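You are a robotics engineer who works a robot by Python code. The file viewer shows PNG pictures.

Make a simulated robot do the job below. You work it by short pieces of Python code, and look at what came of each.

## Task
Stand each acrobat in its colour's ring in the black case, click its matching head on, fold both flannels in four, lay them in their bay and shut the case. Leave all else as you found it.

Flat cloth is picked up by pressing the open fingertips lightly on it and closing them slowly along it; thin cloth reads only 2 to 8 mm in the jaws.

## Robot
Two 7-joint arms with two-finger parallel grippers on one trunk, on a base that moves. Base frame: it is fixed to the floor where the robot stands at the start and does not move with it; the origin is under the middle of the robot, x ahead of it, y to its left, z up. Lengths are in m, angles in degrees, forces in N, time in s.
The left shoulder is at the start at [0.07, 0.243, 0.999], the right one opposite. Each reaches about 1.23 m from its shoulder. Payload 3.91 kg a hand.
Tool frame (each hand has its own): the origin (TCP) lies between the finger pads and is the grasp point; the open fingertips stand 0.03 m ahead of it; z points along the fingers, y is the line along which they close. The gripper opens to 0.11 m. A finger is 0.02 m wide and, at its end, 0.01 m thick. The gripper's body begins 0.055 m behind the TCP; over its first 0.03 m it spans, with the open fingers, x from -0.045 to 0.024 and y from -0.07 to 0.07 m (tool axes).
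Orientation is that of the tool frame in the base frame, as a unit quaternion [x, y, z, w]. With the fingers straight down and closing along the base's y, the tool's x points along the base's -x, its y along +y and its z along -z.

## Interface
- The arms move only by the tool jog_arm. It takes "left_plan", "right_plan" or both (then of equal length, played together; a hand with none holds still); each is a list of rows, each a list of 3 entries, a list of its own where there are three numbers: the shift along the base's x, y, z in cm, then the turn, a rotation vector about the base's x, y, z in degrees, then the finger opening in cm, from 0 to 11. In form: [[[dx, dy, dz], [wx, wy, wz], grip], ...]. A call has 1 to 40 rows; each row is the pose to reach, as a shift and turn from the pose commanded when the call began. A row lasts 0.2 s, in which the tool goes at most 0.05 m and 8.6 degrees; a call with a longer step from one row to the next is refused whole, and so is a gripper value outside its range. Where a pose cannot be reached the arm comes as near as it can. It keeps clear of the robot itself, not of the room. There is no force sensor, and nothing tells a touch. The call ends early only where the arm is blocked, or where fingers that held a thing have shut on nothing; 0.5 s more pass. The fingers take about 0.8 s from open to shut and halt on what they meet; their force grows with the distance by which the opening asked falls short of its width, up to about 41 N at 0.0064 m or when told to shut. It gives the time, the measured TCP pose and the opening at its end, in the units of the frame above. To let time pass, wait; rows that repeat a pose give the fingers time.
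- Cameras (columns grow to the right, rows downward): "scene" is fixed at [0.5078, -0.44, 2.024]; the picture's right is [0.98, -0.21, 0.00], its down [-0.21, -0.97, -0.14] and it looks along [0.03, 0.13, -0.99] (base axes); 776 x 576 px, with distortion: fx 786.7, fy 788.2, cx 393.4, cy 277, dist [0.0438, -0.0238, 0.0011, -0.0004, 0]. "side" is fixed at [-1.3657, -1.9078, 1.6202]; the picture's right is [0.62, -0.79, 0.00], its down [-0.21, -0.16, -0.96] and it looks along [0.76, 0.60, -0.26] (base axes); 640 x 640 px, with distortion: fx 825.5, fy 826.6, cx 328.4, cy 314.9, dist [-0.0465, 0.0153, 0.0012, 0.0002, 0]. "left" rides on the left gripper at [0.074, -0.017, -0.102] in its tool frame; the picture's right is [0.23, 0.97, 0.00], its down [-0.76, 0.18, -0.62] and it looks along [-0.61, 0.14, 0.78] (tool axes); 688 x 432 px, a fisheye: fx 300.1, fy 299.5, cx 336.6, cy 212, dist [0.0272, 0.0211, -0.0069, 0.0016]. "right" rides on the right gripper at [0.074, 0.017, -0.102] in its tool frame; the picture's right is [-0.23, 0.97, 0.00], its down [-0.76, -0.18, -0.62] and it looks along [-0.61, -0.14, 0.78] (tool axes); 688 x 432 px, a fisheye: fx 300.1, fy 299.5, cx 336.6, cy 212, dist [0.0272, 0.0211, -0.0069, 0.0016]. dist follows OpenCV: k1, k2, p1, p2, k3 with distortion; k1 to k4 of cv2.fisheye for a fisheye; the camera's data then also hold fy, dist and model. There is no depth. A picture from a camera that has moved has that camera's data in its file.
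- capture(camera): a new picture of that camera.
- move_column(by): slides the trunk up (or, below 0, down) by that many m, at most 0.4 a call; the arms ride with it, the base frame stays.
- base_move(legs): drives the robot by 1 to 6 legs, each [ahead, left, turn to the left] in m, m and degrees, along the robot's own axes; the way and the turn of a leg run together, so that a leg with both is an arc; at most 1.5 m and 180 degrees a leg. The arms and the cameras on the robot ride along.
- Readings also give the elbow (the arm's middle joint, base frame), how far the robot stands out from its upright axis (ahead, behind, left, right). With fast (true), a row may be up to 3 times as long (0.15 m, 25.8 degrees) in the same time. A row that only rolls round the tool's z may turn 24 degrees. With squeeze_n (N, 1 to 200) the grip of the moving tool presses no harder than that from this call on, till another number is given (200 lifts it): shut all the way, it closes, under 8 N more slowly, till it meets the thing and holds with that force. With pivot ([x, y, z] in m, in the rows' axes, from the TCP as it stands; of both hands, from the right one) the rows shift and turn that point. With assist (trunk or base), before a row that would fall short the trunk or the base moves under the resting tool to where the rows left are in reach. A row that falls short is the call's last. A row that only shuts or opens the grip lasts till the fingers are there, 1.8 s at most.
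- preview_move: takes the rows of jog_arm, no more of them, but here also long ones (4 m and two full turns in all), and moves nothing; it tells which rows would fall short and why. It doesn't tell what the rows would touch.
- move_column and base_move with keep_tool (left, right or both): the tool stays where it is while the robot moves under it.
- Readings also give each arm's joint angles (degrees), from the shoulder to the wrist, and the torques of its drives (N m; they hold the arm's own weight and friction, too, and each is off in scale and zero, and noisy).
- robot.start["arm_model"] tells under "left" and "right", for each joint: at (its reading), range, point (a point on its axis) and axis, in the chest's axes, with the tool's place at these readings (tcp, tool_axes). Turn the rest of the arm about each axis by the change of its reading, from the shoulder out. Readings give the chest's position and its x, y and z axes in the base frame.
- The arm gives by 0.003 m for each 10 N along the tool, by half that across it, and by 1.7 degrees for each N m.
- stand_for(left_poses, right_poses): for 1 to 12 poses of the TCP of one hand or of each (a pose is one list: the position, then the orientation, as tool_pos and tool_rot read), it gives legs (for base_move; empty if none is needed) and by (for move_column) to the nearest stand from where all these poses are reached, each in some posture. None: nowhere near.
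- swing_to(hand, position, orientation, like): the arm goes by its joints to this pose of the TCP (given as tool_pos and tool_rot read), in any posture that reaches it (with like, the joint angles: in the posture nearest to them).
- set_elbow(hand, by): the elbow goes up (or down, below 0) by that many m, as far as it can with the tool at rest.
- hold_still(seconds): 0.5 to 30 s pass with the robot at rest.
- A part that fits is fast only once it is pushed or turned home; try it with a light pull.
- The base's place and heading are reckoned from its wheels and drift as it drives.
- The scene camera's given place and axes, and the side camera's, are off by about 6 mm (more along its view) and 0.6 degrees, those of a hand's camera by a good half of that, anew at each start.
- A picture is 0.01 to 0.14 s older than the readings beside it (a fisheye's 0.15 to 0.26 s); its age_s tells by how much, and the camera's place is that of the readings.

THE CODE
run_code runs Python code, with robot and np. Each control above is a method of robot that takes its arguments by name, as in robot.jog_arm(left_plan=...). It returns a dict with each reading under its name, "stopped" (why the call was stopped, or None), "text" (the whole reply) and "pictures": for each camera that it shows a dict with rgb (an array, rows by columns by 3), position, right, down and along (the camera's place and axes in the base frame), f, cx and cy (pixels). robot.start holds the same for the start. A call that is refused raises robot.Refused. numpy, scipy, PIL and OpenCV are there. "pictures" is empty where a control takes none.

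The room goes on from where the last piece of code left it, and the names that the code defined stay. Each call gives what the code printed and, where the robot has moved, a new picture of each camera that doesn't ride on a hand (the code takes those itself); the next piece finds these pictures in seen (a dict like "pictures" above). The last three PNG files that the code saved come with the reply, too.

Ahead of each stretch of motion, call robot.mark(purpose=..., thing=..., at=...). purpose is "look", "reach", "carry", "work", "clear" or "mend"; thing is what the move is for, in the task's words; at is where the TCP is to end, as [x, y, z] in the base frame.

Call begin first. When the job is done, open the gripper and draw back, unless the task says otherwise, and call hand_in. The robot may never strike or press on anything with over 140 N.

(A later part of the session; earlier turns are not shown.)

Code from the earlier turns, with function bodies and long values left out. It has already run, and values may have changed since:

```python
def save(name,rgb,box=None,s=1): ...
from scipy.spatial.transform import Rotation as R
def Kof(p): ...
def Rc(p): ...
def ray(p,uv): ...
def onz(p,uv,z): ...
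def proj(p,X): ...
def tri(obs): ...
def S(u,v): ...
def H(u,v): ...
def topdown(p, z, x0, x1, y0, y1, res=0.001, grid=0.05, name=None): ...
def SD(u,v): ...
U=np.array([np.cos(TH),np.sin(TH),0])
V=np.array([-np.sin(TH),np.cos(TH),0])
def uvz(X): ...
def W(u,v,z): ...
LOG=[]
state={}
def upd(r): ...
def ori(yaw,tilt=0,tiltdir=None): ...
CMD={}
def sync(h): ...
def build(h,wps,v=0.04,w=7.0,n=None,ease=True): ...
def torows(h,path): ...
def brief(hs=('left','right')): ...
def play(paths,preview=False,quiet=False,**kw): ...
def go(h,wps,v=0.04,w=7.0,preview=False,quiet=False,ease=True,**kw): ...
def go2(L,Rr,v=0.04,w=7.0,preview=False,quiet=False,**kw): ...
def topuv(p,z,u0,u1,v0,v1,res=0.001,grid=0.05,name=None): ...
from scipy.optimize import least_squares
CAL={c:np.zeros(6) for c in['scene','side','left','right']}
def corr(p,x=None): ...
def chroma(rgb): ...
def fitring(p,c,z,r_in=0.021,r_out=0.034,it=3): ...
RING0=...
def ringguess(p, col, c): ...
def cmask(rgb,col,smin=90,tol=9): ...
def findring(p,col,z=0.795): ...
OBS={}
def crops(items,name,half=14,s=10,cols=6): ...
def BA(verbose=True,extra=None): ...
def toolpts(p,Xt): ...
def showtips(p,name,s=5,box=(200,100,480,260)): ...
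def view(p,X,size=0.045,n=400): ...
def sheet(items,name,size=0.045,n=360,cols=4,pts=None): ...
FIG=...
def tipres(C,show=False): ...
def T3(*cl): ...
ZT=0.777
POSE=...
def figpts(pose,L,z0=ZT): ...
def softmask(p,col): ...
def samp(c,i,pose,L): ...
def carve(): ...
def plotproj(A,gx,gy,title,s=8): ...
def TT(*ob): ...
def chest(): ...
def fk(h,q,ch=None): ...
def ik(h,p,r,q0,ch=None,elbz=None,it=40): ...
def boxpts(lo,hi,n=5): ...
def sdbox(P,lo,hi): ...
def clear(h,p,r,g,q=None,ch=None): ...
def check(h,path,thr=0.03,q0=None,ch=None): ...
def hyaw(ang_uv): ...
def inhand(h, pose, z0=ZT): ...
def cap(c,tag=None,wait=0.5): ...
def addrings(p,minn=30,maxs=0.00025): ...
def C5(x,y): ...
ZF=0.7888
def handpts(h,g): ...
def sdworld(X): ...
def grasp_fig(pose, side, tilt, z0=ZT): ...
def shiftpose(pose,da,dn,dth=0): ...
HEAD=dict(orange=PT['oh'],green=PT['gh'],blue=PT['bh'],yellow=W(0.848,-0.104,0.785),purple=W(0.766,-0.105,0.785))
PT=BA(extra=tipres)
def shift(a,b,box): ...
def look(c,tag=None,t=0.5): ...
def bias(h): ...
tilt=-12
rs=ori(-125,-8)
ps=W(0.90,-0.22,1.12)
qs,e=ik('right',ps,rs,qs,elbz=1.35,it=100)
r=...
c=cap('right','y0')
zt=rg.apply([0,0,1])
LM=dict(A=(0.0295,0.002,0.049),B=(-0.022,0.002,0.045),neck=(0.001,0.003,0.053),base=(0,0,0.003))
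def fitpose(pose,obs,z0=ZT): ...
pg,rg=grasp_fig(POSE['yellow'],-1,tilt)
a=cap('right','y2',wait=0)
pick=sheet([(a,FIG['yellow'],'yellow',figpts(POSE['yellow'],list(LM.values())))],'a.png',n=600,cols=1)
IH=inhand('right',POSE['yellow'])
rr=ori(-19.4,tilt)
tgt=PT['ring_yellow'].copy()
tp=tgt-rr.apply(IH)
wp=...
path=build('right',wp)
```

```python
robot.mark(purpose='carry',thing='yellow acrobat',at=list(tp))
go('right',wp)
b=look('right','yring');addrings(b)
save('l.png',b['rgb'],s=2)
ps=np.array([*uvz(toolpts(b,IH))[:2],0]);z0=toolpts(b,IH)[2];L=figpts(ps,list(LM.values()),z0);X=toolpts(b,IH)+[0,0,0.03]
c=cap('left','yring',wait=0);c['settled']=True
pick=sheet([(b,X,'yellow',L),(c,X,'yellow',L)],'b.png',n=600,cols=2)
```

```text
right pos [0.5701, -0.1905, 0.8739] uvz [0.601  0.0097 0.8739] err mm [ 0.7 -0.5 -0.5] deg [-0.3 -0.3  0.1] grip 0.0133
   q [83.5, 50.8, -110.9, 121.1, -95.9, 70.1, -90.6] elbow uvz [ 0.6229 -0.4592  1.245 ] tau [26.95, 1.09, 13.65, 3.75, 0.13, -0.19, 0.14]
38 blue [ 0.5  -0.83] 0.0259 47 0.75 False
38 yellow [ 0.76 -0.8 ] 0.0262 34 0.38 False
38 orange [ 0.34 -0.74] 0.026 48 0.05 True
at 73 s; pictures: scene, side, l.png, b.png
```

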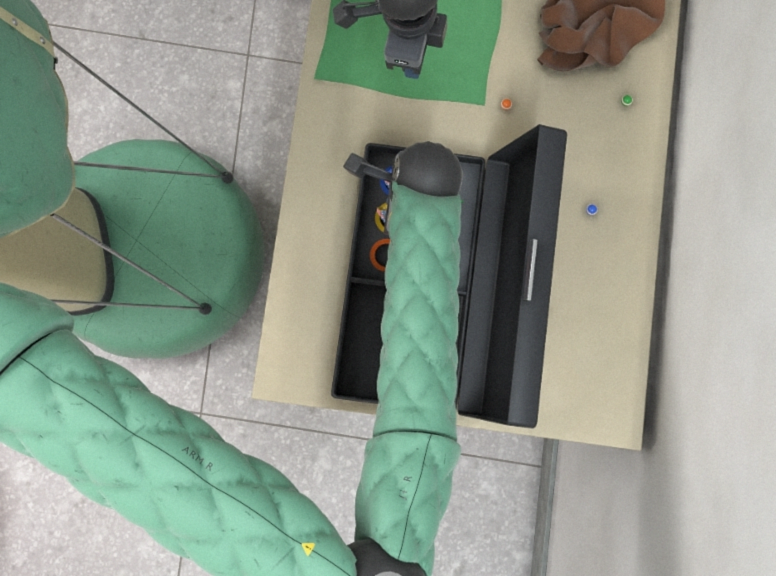

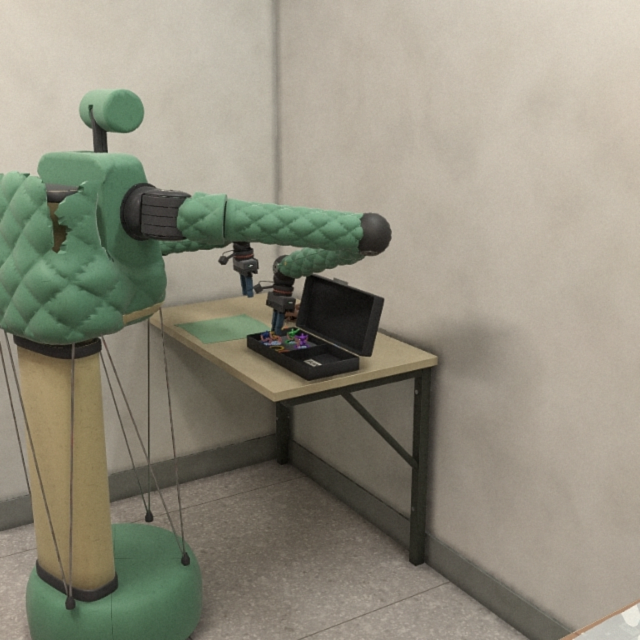

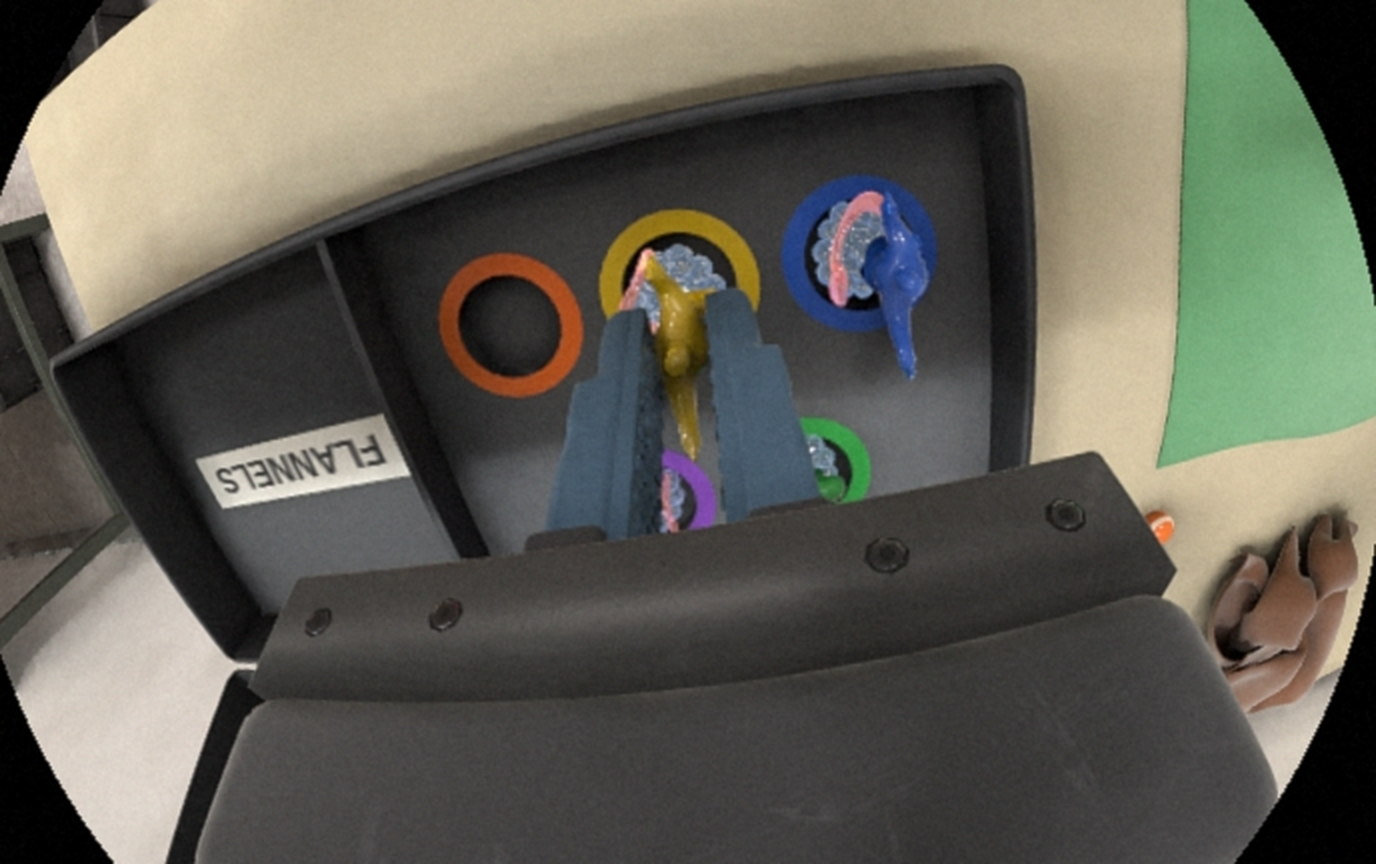

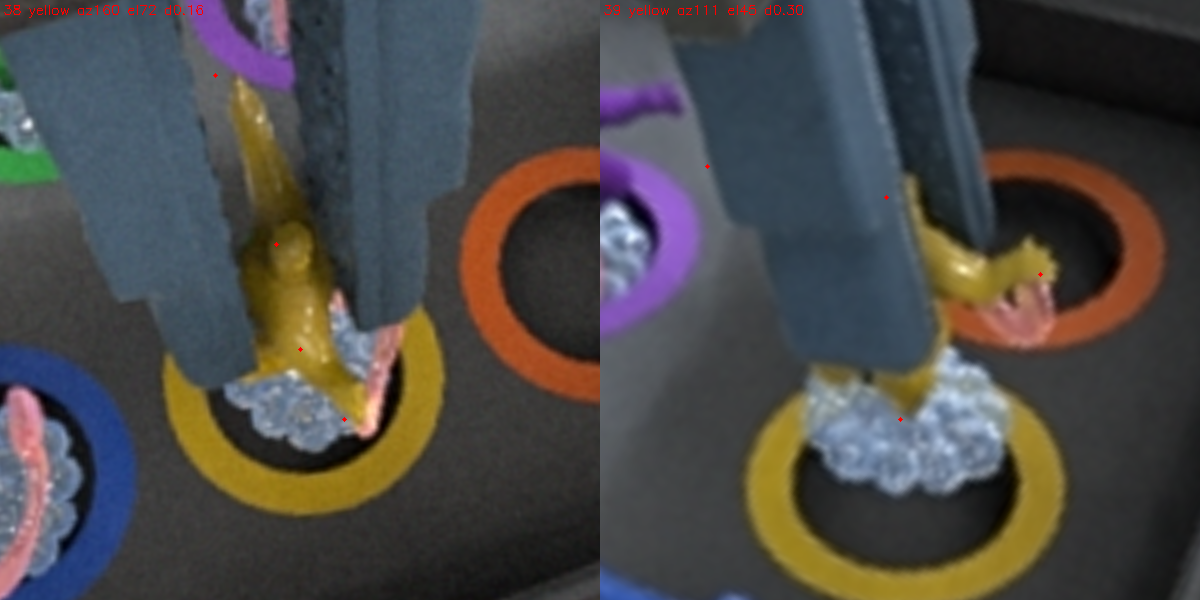

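```python
tp=tp+[0,0,0.0005]-bias('right')*[1,1,0]+W(0.0008,0.0003,0)
go('right',[(tp+[0,0,0.008],rr,None,0.012),(tp,rr,None,0.005)],ease=False)
robot.mark(purpose='clear',thing='yellow acrobat',at=list(tp-0.045*rr.apply([0,0,1])))
go('right',[(None,None,3.0)],quiet=True)
b=cap('right','yrel',wait=0);b['settled']=True;c=cap('left','yrel',wait=0);c['settled']=True
POSE['yellow_r']=np.array([*uvz(tgt)[:2],0.]);X=tgt+[0,0,0.03];L=figpts(POSE['yellow_r'],list(LM.values()),ZF)
pick=sheet([(b,X,'yellow',L),(c,X,'yellow',L)],'b.png',n=500,cols=2)
def lidpt(e1,v,e2,ang=105.):
    a=np.radians(ang);return W(0.729-e1*np.cos(a)+e2*np.sin(a),v,0.823+e1*np.sin(a)+e2*np.cos(a))
def tolid(X,ang=105.):
    P=uvz(X);a=np.radians(ang);q=np.array([P[0]-0.729,P[2]-0.823]);return np.array([q@[-np.cos(a),np.sin(a)],P[1],q@[np.sin(a),np.cos(a)]])
Xh=lidpt(0.2,-0.082,0.006)
pick=sheet([(LOG[i],Xh,'handle',[lidpt(e,v,0.003) for e in(.19,.208) for v in(-.042,-.123)]) for i in(0,4,34,35)],'a.png',size=0.06,n=600,cols=2)
```

```text
right pos [0.5703, -0.1896, 0.8524] uvz [0.6009 0.0106 0.8524] err mm [ 0.5 -0.2 -0.5] deg [-0.3 -0.2  0.1] grip 0.0133
   q [81.9, 50.2, -111.3, 119.8, -97.3, 69.0, -90.8] elbow uvz [ 0.6234 -0.4547  1.234 ] tau [27.14, 1.42, 13.58, 4.08, -0.02, -0.11, 0.18]
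at 74 s; pictures: scene, side, b.png, a.png
```

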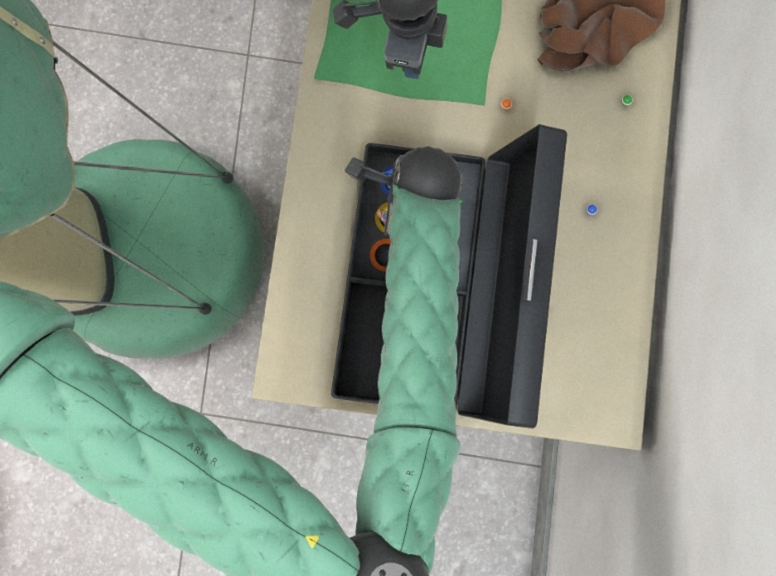

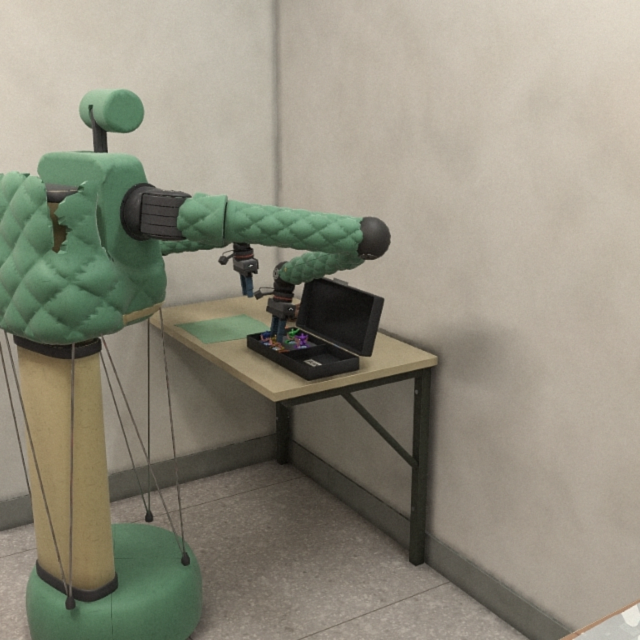

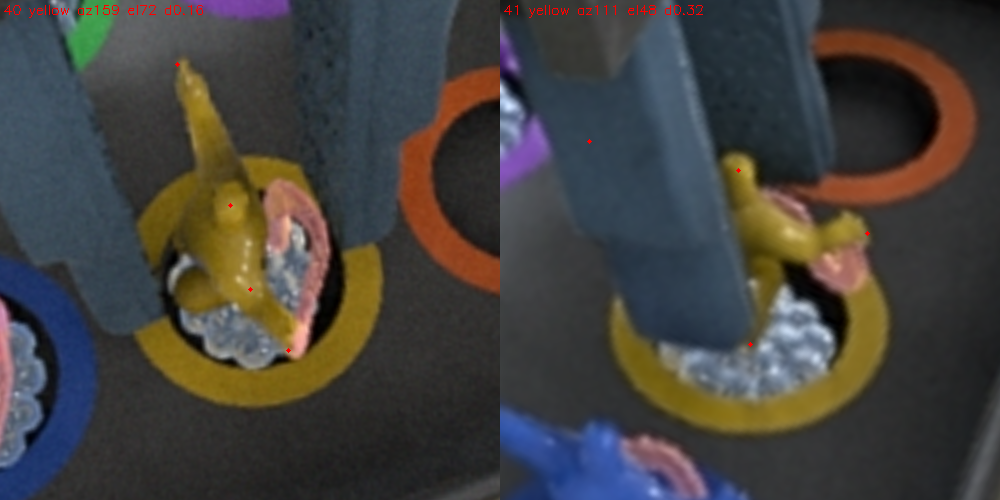

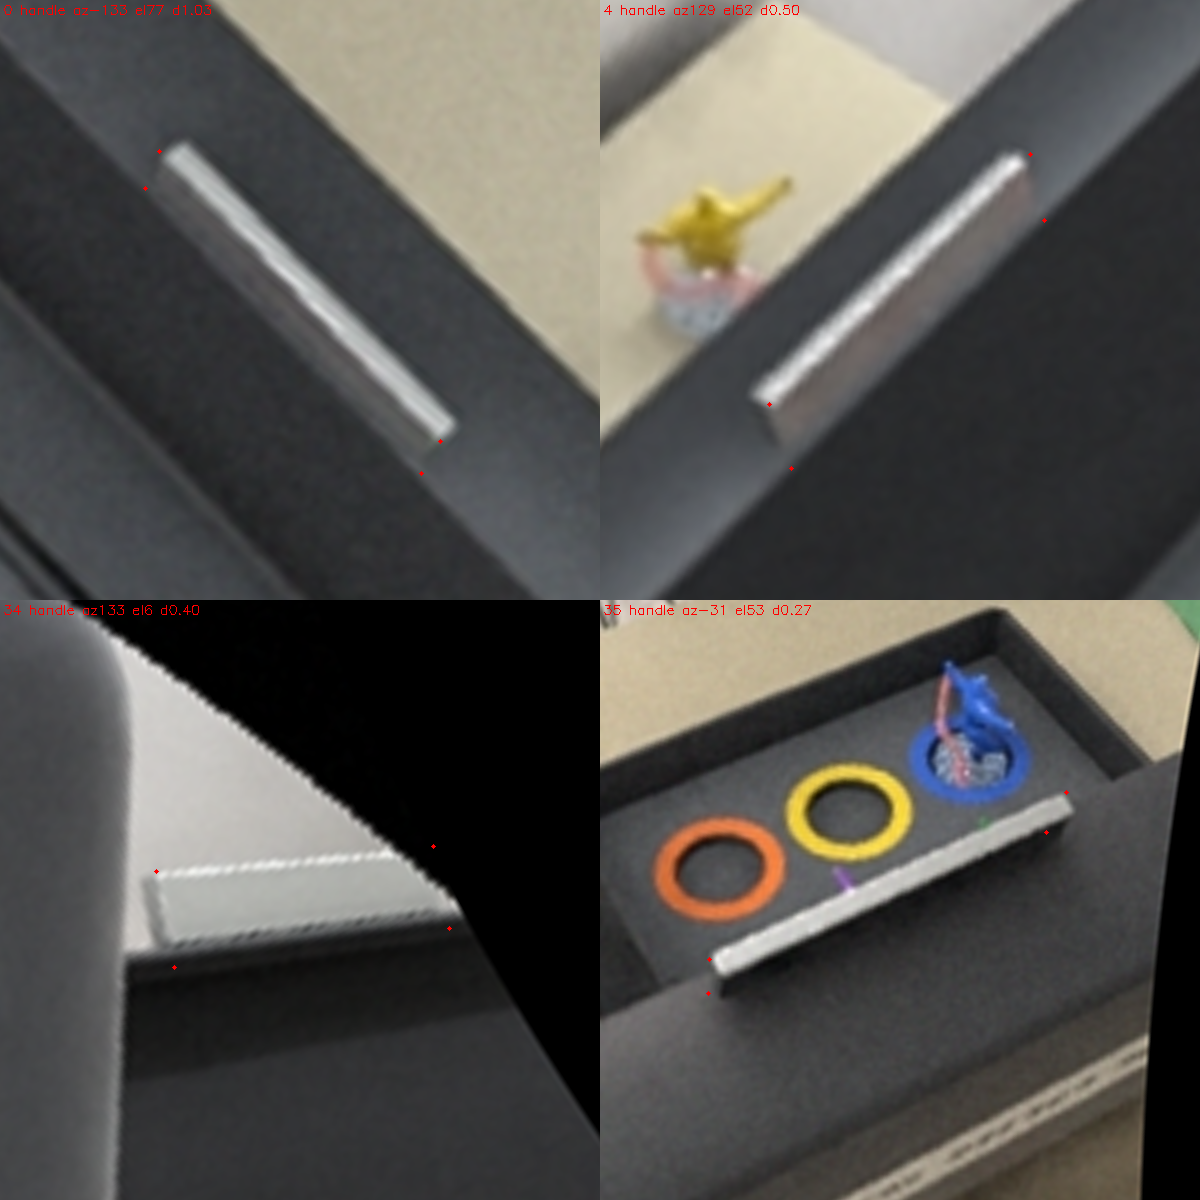

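```python
HU,HZ=0.731,0.8235
H105=lidpt(0,0,0)-W(HU,0,HZ)
def lidframe(ang):
    return R.from_rotvec(-V*np.radians(105-ang))
def lidP(e1,v,e2,ang):
    X=lidpt(e1,v,e2)-W(HU,0,HZ);return W(HU,0,HZ)+lidframe(ang).apply(X)
print(uvz(lidP(0.193,0,0,0)),uvz(lidP(0.193,0,0,30)))
e1d=(lidpt(1,0,0)-lidpt(0,0,0));zt_=-e1d;xt_=V;RH105=R.from_matrix(np.stack([xt_,np.cross(zt_,xt_),zt_],1))
def handle(ang,e1=0.226,v=-0.085): return lidP(e1,v,0.007,ang),lidframe(ang)*RH105
zt=rr.apply([0,0,1])
wpA=[(tp-0.06*zt,None,3.0,0.025),(W(0.65,-0.04,1.04),ori(-60,-8),3.0),(handle(105,0.275)[0]+W(-0.03,0,0.005),ori(-100,12,-U),3.0),(*handle(105,0.255),3.0,0.025)]
q=check('right',build('right',wpA+[(*handle(105),3.0)]),thr=0.04)
for ang in(105,90,75,60,45,35,30,25):
    LIDANG=ang;p_,r_=handle(ang)
    for s in np.linspace(0,1,4): q,e=ik('right',p_,r_,q)
    print(ang,np.round(q),round(e,4),'elbow',uvz(fk('right',q)[2][3]),'wrist',uvz(fk('right',q)[2][5]),{k:round(v,3) for k,v in clear('right',p_,r_,1,q).items() if v<0.04})
LIDANG=105
# things behind the lid
pickH=sheet([(LOG[i],HEAD[c],c,HEAD[c]) for c,l in dict(yellow=[35,36],purple=[35,36]).items() for i in l],'a.png',size=0.016,n=280,cols=4)
pick=sheet([(LOG[i],FIG['orange'],'orange') for i in(30,35,36)],'b.png',n=500,cols=3)
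```

```text
[0.539  0.     0.8217] [ 0.5638 -0.      0.9179]
right 18 rows; ik err 0.0001 end q [  96.   58. -106.  103.  -76.   85.  -28.] elbow [ 0.5967 -0.5091  1.3223] {'fing/lid': (0.006, 17), 'fing/case': (0.035, 0)}
105 [  96.   58. -106.  103.  -76.   85.  -28.] 0.0 elbow [ 0.5967 -0.5091  1.3223] wrist [ 0.8434 -0.085   1.2231] {'fing/lid': -0.002}
90 [  98.   63. -107.  118.  -91.   79.  -16.] 0.0 elbow [ 0.5674 -0.5472  1.3309] wrist [ 0.7361 -0.085   1.2385] {'fing/lid': -0.002}
75 [  99.   66. -110.  131. -110.   78.   -2.] 0.0 elbow [ 0.5489 -0.5687  1.3271] wrist [ 0.6285 -0.0851  1.2257] {'fing/lid': -0.002}
60 [  95.   66. -114.  142. -134.   82.   12.] 0.0 elbow [ 0.5488 -0.5697  1.3092] wrist [ 0.5279 -0.0851  1.1855] {'fing/lid': -0.002}
45 [  88.   62. -120.  144. -160.   92.   24.] 0.0289 elbow [ 0.5679 -0.5466  1.271 ] wrist [ 0.4722 -0.0837  1.1064] {'fing/lid': -0.002}
35 [ 103.   43. -147.  144. -164.   99.   51.] 0.0335 elbow [ 0.6511 -0.4016  1.3584] wrist [ 0.4306 -0.067   1.0585] {'fing/lid': -0.002}
30 [ 100.   37. -147.  144. -164.  106.   58.] 0.0365 elbow [ 0.6707 -0.3478  1.3442] wrist [ 0.4059 -0.0484  1.0428] {'fing/lid': -0.002}
25 [  97.   31. -147.  144. -164.  113.   65.] 0.0345 elbow [ 0.6851 -0.2868  1.3284] wrist [ 0.3777 -0.0291  1.029 ] {'fing/lid': -0.001}
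at 74 s; pictures: a.png, b.png
```

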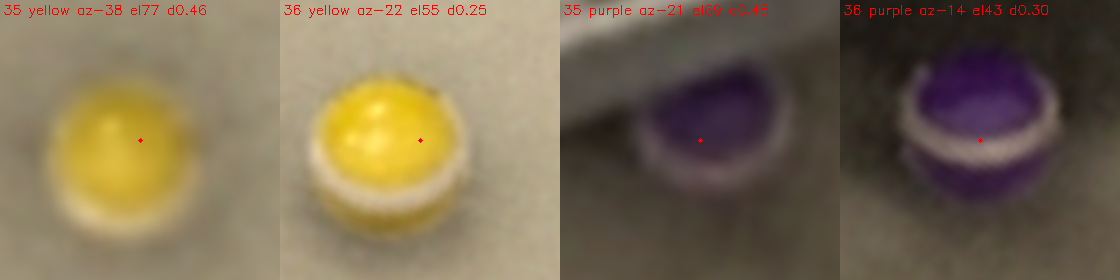

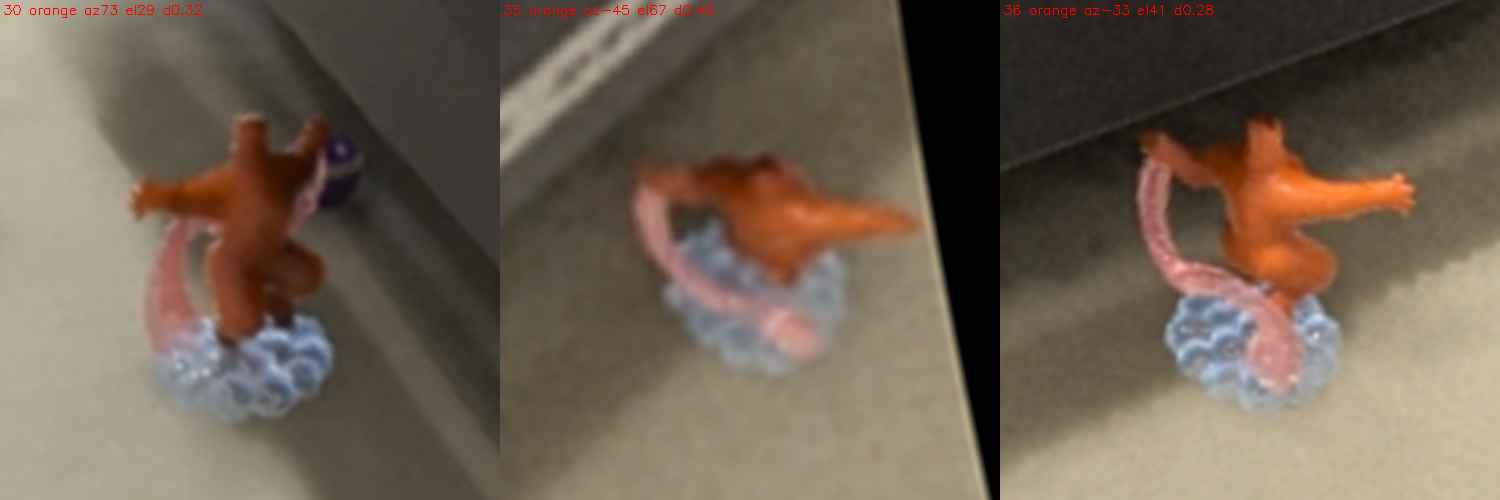

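```python
for xy,n in[((123,157),'yh'),((389,157),'yh'),((713,118),'ph'),((981,126),'ph')]:
    i,uv=pickH(*xy);OBS[(i,n)]=uv
addrings(LOG[35])
for i in(40,41): addrings(LOG[i])
# unsettled pictures get a looser pose in the adjustment
import inspect
def BA(verbose=True,extra=tipres):
    names=sorted({n for i,n in OBS}); names=[n for n in names if sum(1 for i,m in OBS if m==n)>=2]
    X0=[tri([(corr(LOG[i]),uv) for (i,m),uv in OBS.items() if m==n])[0] for n in names]
    cams=['scene','left','right']
    hand=sorted({i for i,n in OBS if LOG[i]['cam'] in('left','right')})
    x0=np.r_[np.concatenate([CAL[c] for c in cams]),np.ravel(X0),np.zeros(6*len(hand))]
    by={}
    for (i,n),uv in OBS.items():
        if n in names: by.setdefault(i,[]).append((names.index(n),uv,0.25 if n.startswith('ring') else 0.5))
    sig=dict(scene=[.005,.005,.01]+[np.radians(.5)]*3,left=[.003]*3+[np.radians(.3)]*3,right=[.003]*3+[np.radians(.3)]*3)
    ps=np.array([[.0005]*3+[np.radians(.07)]*3 if LOG[i].get('settled') else [.0015]*3+[np.radians(.2)]*3 for i in hand])
    def res(x,raw=False):
        out=[];X=x[18:18+3*len(names)].reshape(-1,3);D=x[18+3*len(names):].reshape(-1,6);rw={}
        for i,l in by.items():
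            p=LOG[i];k=cams.index(p['cam']);cx=x[6*k:6*k+6].copy()
            if i in hand: cx+=D[hand.index(i)]
            uv=proj(corr(p,cx),X[[j for j,_,_ in l]]).reshape(-1,2)
            e=uv-np.array([u for _,u,_ in l]);out.append((e/np.array([s for _,_,s in l])[:,None]).ravel())
            for (j,_,_),ee in zip(l,e): rw[(i,names[j])]=ee
        for k,c in enumerate(cams): out.append(x[6*k:6*k+6]/sig[c])
        out.append((D/ps).ravel())
        for f in(lambda n:n.startswith('ring'),lambda n:n.startswith('fc_'),lambda n:n.startswith('lab'),lambda n:len(n)==2):
            zz=np.array([X[j,2] for j,n in enumerate(names) if f(n)])
            if len(zz): out.append((zz-zz.mean())/0.0003)
        if extra: out.append(extra({c:x[6*k:6*k+6] for k,c in enumerate(cams)}))
        return rw if raw else np.concatenate(out)
    o=least_squares(res,x0,x_scale=0.001,loss='soft_l1',f_scale=2.,max_nfev=15)
    cov=np.sqrt(np.diag(np.linalg.inv(o.jac.T@o.jac)))
    for k,c in enumerate(cams):
        CAL[c]=o.x[6*k:6*k+6]
        if verbose: print(c,np.round(CAL[c][:3]*1000,1),np.round(np.degrees(CAL[c][3:]),2),'+-',np.round(cov[6*k:6*k+3]*1000,1),np.round(np.degrees(cov[6*k+3:6*k+6]),2))
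    PT={n:o.x[18+3*j:21+3*j] for j,n in enumerate(names)}
    global DPOSE
    DPOSE={i:o.x[18+3*len(names):].reshape(-1,6)[k] for k,i in enumerate(hand)}
    if verbose:
        for j,n in enumerate(names): print(n,uvz(PT[n]),np.round(cov[18+3*j:21+3*j]*1000,1))
        rw=res(o.x,True);print('rms',np.sqrt(np.mean(np.square(list(rw.values())))),{k:np.round(v,1) for k,v in rw.items() if np.abs(v).max()>1})
        print({i:np.round(d[:3]*1000,1) for i,d in DPOSE.items() if LOG[i].get('settled')})
    return PT
for k in[k for k in OBS if k[0]==27]: del OBS[k]
w=cap('left',wait=0)
for n,X0,xy in[]: pass
OBS[(34,'fc_br')]=np.array(H(652,348));OBS[(34,'fc_bl')]=np.array(H(1060,408));OBS[(34,'oh')]=np.array(H(652,400));OBS[(32,'fc_br')]=np.array(H(891,484));OBS[(38,'fc_br')]=np.array(H(1157,467))
OBS[(38,'lab3')]=np.array(H(195,459));OBS[(38,'lab4')]=np.array(H(223,509))
PT=BA()
for k in RING0: RING0[k]=PT['ring_'+k]
for n,cl in dict(A=[(133,200),(915,221),(1414,193)],neck=[(250,117),(772,168),(1265,124)],base=[(242,365),(756,300),(1254,348)],B=[(318,125),(648,178),(1148,142)]).items(): print(n,T3(*cl))
```

```text
35 blue [-0.15  0.55] 0.0265 41 0.82 False
35 yellow [-0.54  0.72] 0.0264 48 0.24 True
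35 orange [-0.65  0.67] 0.0264 48 0.25 False
40 blue [ 0.82 -0.31] 0.0261 46 0.46 False
40 yellow [ 0.64 -0.61] 0.0261 36 1.05 False
40 orange [ 0.45 -0.98] 0.026 48 0.97 False
41 green [-0.09  0.01] 0.026 39 0.53 False
41 purple [-0.    0.21] 0.026 35 0.84 False
41 blue [ 0.13 -0.03] 0.0261 44 1.5 False
41 yellow [ 0.45 -0.58] 0.0266 35 1.47 False
41 orange [0.63 0.56] 0.0264 31 1.49 False
scene [3.5 2.5 4.3] [-0.24  0.1  -0.02] +- [4.3 4.3 2.5] [0.2 0.2 0.1]
left [0.6 2.7 0.7] [-0.2   0.1   0.12] +- [0.3 0.5 0.9] [0.12 0.1  0.07]
right [-2.1  0.4  0. ] [-0.08  0.03  0.19] +- [0.3 0.6 0.9] [0.15 0.09 0.08]
bh [0.9099 0.0647 0.7853] [0.6 0.8 1. ]
fc_bl [0.7253 0.499  0.7798] [1.2 1.3 1. ]
fc_br [0.7216 0.2169 0.7797] [0.6 0.5 1. ]
fc_fl [0.4408 0.5065 0.7798] [1.2 1.6 1. ]
fc_fr [0.4394 0.2256 0.7798] [0.9 1.2 1. ]
gh [0.9482 0.2515 0.7854] [0.9 0.8 1. ]
lab1 [ 0.6495 -0.1227  0.7873] [0.5 0.5 1. ]
lab2 [ 0.6195 -0.1231  0.787 ] [0.5 0.5 1. ]
lab3 [ 0.6192 -0.2536  0.787 ] [0.6 0.5 1. ]
lab4 [ 0.6493 -0.2533  0.7871] [0.6 0.5 1. ]
oh [0.7557 0.221  0.7855] [0.6 0.5 1. ]
ph [ 0.7649 -0.1042  0.7854] [0.8 0.8 1. ]
ring_blue [0.5947 0.0675 0.7988] [0.5 0.4 0.8]
ring_green [0.6745 0.0373 0.7988] [0.5 0.4 0.8]
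ring_orange [ 0.5945 -0.0525  0.799 ] [0.4 0.4 0.8]
ring_purple [ 0.6745 -0.0227  0.7988] [0.5 0.4 0.9]
ring_yellow [0.5945 0.0075 0.7988] [0.4 0.3 0.8]
yh [ 0.8495 -0.1081  0.7854] [0.6 0.6 1. ]
rms 0.18628017070591524 {}
{2: array([ 0.1, -0.1,  0. ]), 3: array([-0., -0., -0.]), 16: array([-0.2, -0.1,  0.1]), 32: array([-0.1,  0.1, -0.1]), 34: array([-0.1, -0.1,  0.2]), 36: array([-0.1, -0.1, -0. ]), 38: array([ 0.3, -0.2,  0. ])}
A (array([ 0.826 , -0.0232,  0.8267]), np.float64(0.9))
neck (array([ 0.8026, -0.0362,  0.8324]), np.float64(1.4))
base (array([ 0.8032, -0.0395,  0.7808]), np.float64(0.3))
B (array([ 0.7856, -0.0495,  0.823 ]), np.float64(0.9))
at 74 s; pictures: none, as the robot has not moved
```

```python
ZT=0.778;ZF=0.790
POSE['orange']=fitpose([0.803,-0.0395,0.48],[(n,pick(*xy)) for n,cl in dict(A=[(133,200),(915,221),(1414,193)],neck=[(250,117),(772,168),(1265,124)],base=[(242,365),(756,300),(1254,348)]).items() for xy in cl])
HEAD=dict(orange=PT['oh'],green=PT['gh'],blue=PT['bh'],yellow=PT['yh'],purple=PT['ph'])
def grasp_head(c,r,beyond=0.004,side=0.):
    return c-(0.03-beyond)*r.apply([0,0,1])+side*r.apply([1,0,0])
def armcloud(h,p,r,g,q):
    pts=fk(h,q)[2];X=[p+r.apply(v) for v in handpts(h,g).values()];rad=[np.zeros(len(x)) for x in X]
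    X+=[p+r.apply([[0,0,-.13],[0,0,-.19]]),np.linspace(pts[5],pts[3],20),np.linspace(pts[3],pts[1],15)];rad+=[[.042,.056],np.linspace(.042,.06,20),np.full(15,.07)]
    return np.vstack(X),np.concatenate(rad)
def both(PL,PR,angs=None,qL=None,qR=None,thr=0.03):
    global LIDANG
    n=max(len(PL),len(PR));PL=PL+[PL[-1]]*(n-len(PL));PR=PR+[PR[-1]]*(n-len(PR))
    q={'left':np.array(qL if qL is not None else state['left_joint angles']),'right':np.array(qR if qR is not None else state['right_joint angles'])};worst={};me=0;keep=LIDANG
    for k in range(n):
        if angs is not None: LIDANG=angs[k]
        C={}
        for h,P_ in(('left',PL),('right',PR)):
            p,r,g=P_[k];q[h],e=ik(h,p,r,q[h]);me=max(me,e);C[h]=armcloud(h,p,r,g,q[h])
            for nme,d in clear(h,p,r,g,q[h]).items():
                if d<worst.get(h[0]+':'+nme,(9,))[0]: worst[h[0]+':'+nme]=(round(d,3),k)
        d=(np.linalg.norm(C['left'][0][:,None]-C['right'][0][None],axis=2)-C['left'][1][:,None]-C['right'][1][None]).min()
        if d<worst.get('arms',(9,))[0]: worst['arms']=(round(float(d),3),k)
    LIDANG=keep
    print(n,'rows ik err %.4f'%me,np.round(q['left']),np.round(q['right']),'elbows',uvz(fk('left',q['left'])[2][3]),uvz(fk('right',q['right'])[2][3]),{k:v for k,v in worst.items() if v[0]<thr or k=='arms'})
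    return q['left'],q['right']
def frm(h,start,wps,**kw):
    sv=CMD[h];CMD[h]=list(start)
    try: return build(h,wps,**kw)
    finally: CMD[h]=sv
zt=rr.apply([0,0,1])
rw=ori(-19.4,-8)
wR=[(tp-0.06*zt,None,3.0,0.025),(W(0.63,-0.20,0.97),rw,3.5),(W(0.72,-0.385,1.0),rw,3.5),(W(0.86,-0.385,1.0),rw,3.5)]
wL=[(W(0.62,0.20,1.0),ori(-40,3),3.0,0.01),(W(0.71,0.05,1.085),ori(-85,10,-U),3.0),(*handle(105,0.28),3.0),(*handle(105,0.25),3.0,0.02)]
n=max(len(build('left',wL)),len(build('right',wR)))
PL=build('left',wL,n=n);PR=build('right',wR,n=n)
qL,qR=both(PL,PR)
angs=np.linspace(105,30,16);PL2=[(*handle(a),1.0) for a in angs]
qL,qR=both(PL2,[PR[-1]],angs,qL,qR)
LIDANG=30
rph=ori(-19.4,-18);pph=grasp_head(HEAD['purple'],rph,0.003,0.002)
PR3=frm('right',PR[-1],[(pph-0.11*rph.apply([0,0,1])+W(0.01,-0.04,0),rph,3.5),(pph-0.04*rph.apply([0,0,1]),rph,3.5),(pph,rph,3.2)])
qL,qR=both([PL2[-1]],PR3,None,qL,qR)
spot=W(0.83,0.19,HEAD['purple'][2]);psp=grasp_head(spot,rph,0.003,0.002)
PR4=frm('right',PR3[-1],[(pph+W(0.03,0,0.04),rph,0),(W(0.83,-0.06,0.90),rph,0),(psp+[0,0,0.05],rph,0),(psp,rph,0)])
qL,qR=both([PL2[-1]],PR4,None,qL,qR)
po,ro=grasp_fig(POSE['orange'],-1,0)
PR5=frm('right',PR4[-1],[(psp+[0,0,0.06],rph,3),(po+[0,0,0.06],ro,3),(po,ro,3)])
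qL,qR=both([PL2[-1]],PR5,None,qL,qR)
LIDANG=105
```

```text
[ 0.8024 -0.0399  0.5489] 31.44739457735163 [ 0.1 -1.   1.3 -0.7  0.3 -0.9  0.4 -2.6  1.2  1.5  1.1 -0.1 -0.5 -0.8  0.2  0.5  0.2  0.6]
20 rows ik err 0.0002 [  78.  -12.  -79.   63.   86. -106.  -35.] [  95.   77. -108.   94.  -85.   83. -145.] elbows [0.5209 0.2896 1.1984] [ 0.4709 -0.6393  1.3032] {'l:fing/lid': (0.013, 19), 'arms': (0.079, 2)}
16 rows ik err 0.0000 [  74.   -0. -112.  121.    7. -100.   17.] [  95.   77. -108.   94.  -85.   83. -145.] elbows [0.4872 0.3926 1.1346] [ 0.4709 -0.6393  1.3032] {'l:fing/lid': (-0.002, 11), 'arms': (0.193, 0)}
11 rows ik err 0.0000 [  74.   -0. -112.  121.    7. -100.   17.] [  81.   54. -112.   96.  -82.   71. -122.] elbows [0.4872 0.3926 1.1346] [ 0.609  -0.4833  1.2332] {'l:fing/lid': (-0.002, 0), 'r:fing/lid': (0.025, 10), 'r:fing/case': (0.024, 10), 'r:fing/table': (0.002, 10), 'r:body/lid': (0.018, 10), 'arms': (0.128, 10)}
13 rows ik err 0.0000 [  74.   -0. -112.  121.    7. -100.   17.] [  79.   24. -107.   70.  -75.   74. -119.] elbows [0.4872 0.3926 1.1346] [ 0.6816 -0.2158  1.1933] {'l:fing/lid': (-0.002, 0), 'r:fing/table': (0.002, 12), 'arms': (0.123, 12)}
12 rows ik err 0.0001 [  74.   -0. -112.  121.    7. -100.   17.] [  85.   50. -114.  100.  -98.   64. -139.] elbows [0.4872 0.3926 1.1346] [ 0.6307 -0.4496  1.2557] {'l:fing/lid': (-0.002, 0), 'r:fing/lid': (0.025, 10), 'r:fing/table': (0.022, 0), 'r:body/lid': (0.029, 11), 'arms': (0.122, 11)}
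at 74 s; pictures: none, as the robot has not moved
```

```python
wR=[(tp-0.06*zt,None,3.0,0.025),(W(0.63,-0.20,0.97),rw,3.5),(W(0.74,-0.385,1.0),rw,3.5)]
n=max(len(build('left',wL)),len(build('right',wR)))
PL=build('left',wL,n=n);PR=build('right',wR,n=n);both(PL,PR)
robot.mark(purpose='reach',thing='lid of the case',at=list(handle(105)[0]))
play({'left':PL,'right':PR})
a=look('left','handle1');save('l.png',a['rgb'],s=2)
pick=sheet([(a,Xh,'handle',[lidpt(e,v,e2) for e in(.193,.207) for v in(-.042,-.123) for e2 in(.004,.01)])],'a.png',size=0.06,n=800,cols=1)
```

```text
20 rows ik err 0.0002 [  78.  -12.  -79.   63.   86. -106.  -35.] [  95.   88. -108.  111.  -89.   84. -138.] elbows [0.5209 0.2896 1.1984] [ 0.385  -0.6909  1.2953] {'l:fing/lid': (0.013, 19), 'arms': (0.076, 3)}
left pos [0.7278, -0.3457, 1.0622] uvz [ 0.8013 -0.0843  1.0622] err mm [ 1.   0.4 -0.5] deg [-0.3  0.1 -0.2] grip 0.0293
   q [83.0, -9.4, -84.9, 65.5, 93.3, -100.6, -33.8] elbow uvz [0.5211 0.3086 1.237 ] tau [47.16, -5.27, 17.96, 3.89, 0.03, -0.16, 0.17]
right pos [0.5717, -0.6088, 0.9997] uvz [ 0.7415 -0.3843  0.9997] err mm [ 1.6  0.1 -0.3] deg [-0.2 -0.   0. ] grip 0.0333
   q [94.5, 87.9, -105.9, 112.5, -89.4, 84.9, -136.4] elbow uvz [ 0.3786 -0.6957  1.292 ] tau [14.37, -4.63, 15.12, -0.02, -0.2, -0.01, 0.03]
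at 80 s; pictures: scene, side, l.png, a.png
```

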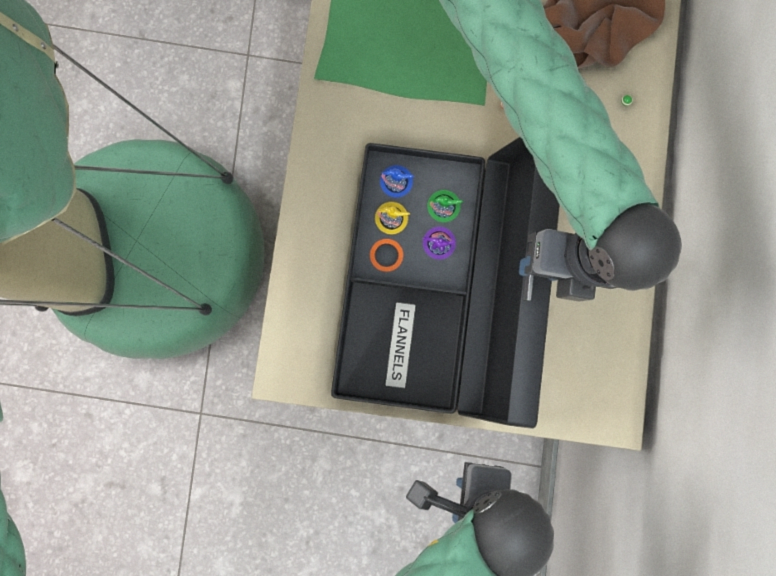

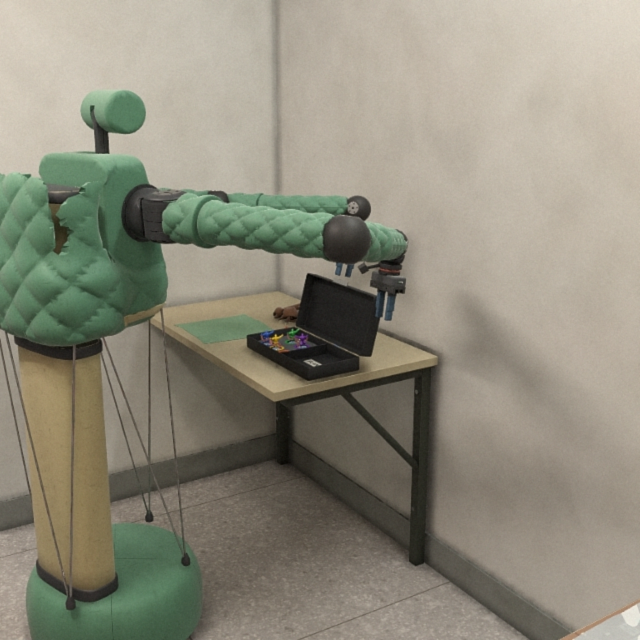

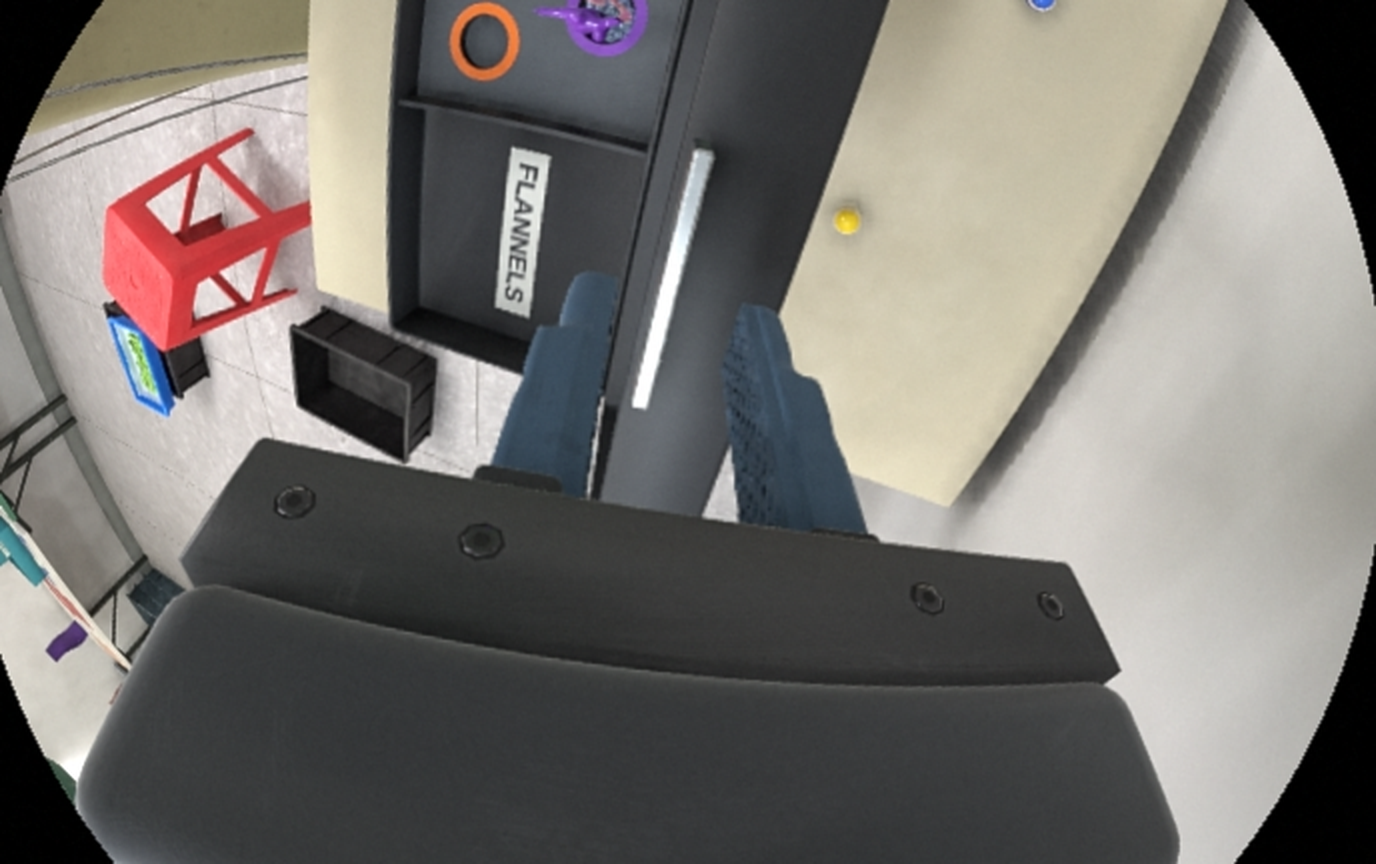

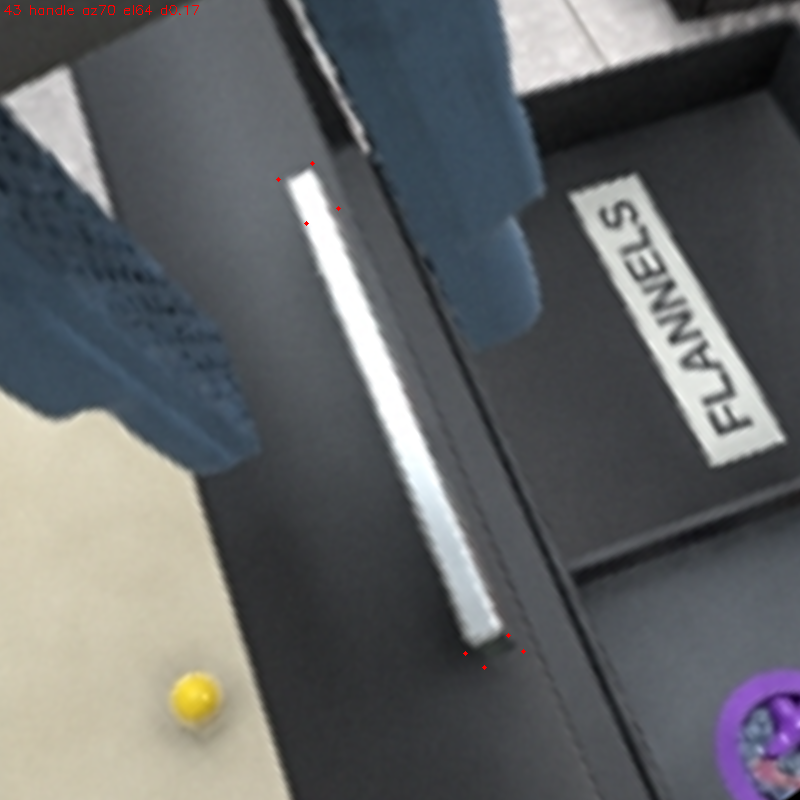

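```python
bL=bias('left')
go('left',[(handle(105,0.2255)[0]-bL,handle(105)[1],2.0)],v=0.012,quiet=True)
go('left',[(None,None,0.8)],squeeze_n=15,quiet=True)
def easeang(a0,a1,n):
    w=np.ones(n);w[0]=w[-1]=0.35;w[1]=w[-2]=0.75;return a0+(a1-a0)*np.cumsum(w)/w.sum()
angs=easeang(105,30,18)
PL=[(handle(a,0.2255)[0]-bL,handle(a)[1],0.8) for a in angs]
zp=rph.apply([0,0,1])
wR=[(W(0.84,-0.36,0.99),ori(-19.4,-12),3.5,0.013),(pph-0.12*zp+W(0.015,-0.07,0),rph,3.5,0.028)]
PR=build('right',wR,n=18)
both(PL,PR,angs,thr=0.04)
robot.mark(purpose='work',thing='lid of the case',at=list(PL[-1][0]))
play({'left':PL,'right':PR});LIDANG=30
a=cap('left','liddown');b=cap('right','liddown');save('l.png',a['rgb'],s=2);save('r.png',b['rgb'],s=2)
```

```text
18 rows ik err 0.0002 [  81.   -3. -117.  122.   12.  -98.   25.] [  88.   61. -107.   95.  -78.   82. -129.] elbows [0.5082 0.3702 1.1927] [ 0.5814 -0.5385  1.2723] {'l:fing/lid': (-0.003, 7), 'arms': (0.186, 4)}
left pos [0.4805, -0.2599, 0.9403] uvz [ 0.5395 -0.0855  0.9403] err mm [ 1.3 -0.1 -0.3] deg [-0.   0.2 -0.4] grip 0.0098
   q [80.4, -2.7, -117.0, 122.0, 11.5, -98.8, 25.1] elbow uvz [0.5029 0.3722 1.197 ] tau [34.67, -5.15, 17.07, 5.67, -1.21, -0.49, 0.13]
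right pos [0.7198, -0.4378, 0.926] uvz [ 0.8244 -0.1739  0.926 ] err mm [ 1.  -0.   0.1] deg [-0.2 -0.3  0.1] grip 0.0333
   q [88.7, 61.0, -108.6, 96.5, -78.9, 80.8, -128.1] elbow uvz [ 0.5742 -0.5378  1.285 ] tau [28.12, -1.25, 15.05, -1.34, 0.1, 0.01, 0.03]
at 87 s; pictures: scene, side, l.png, r.png
```

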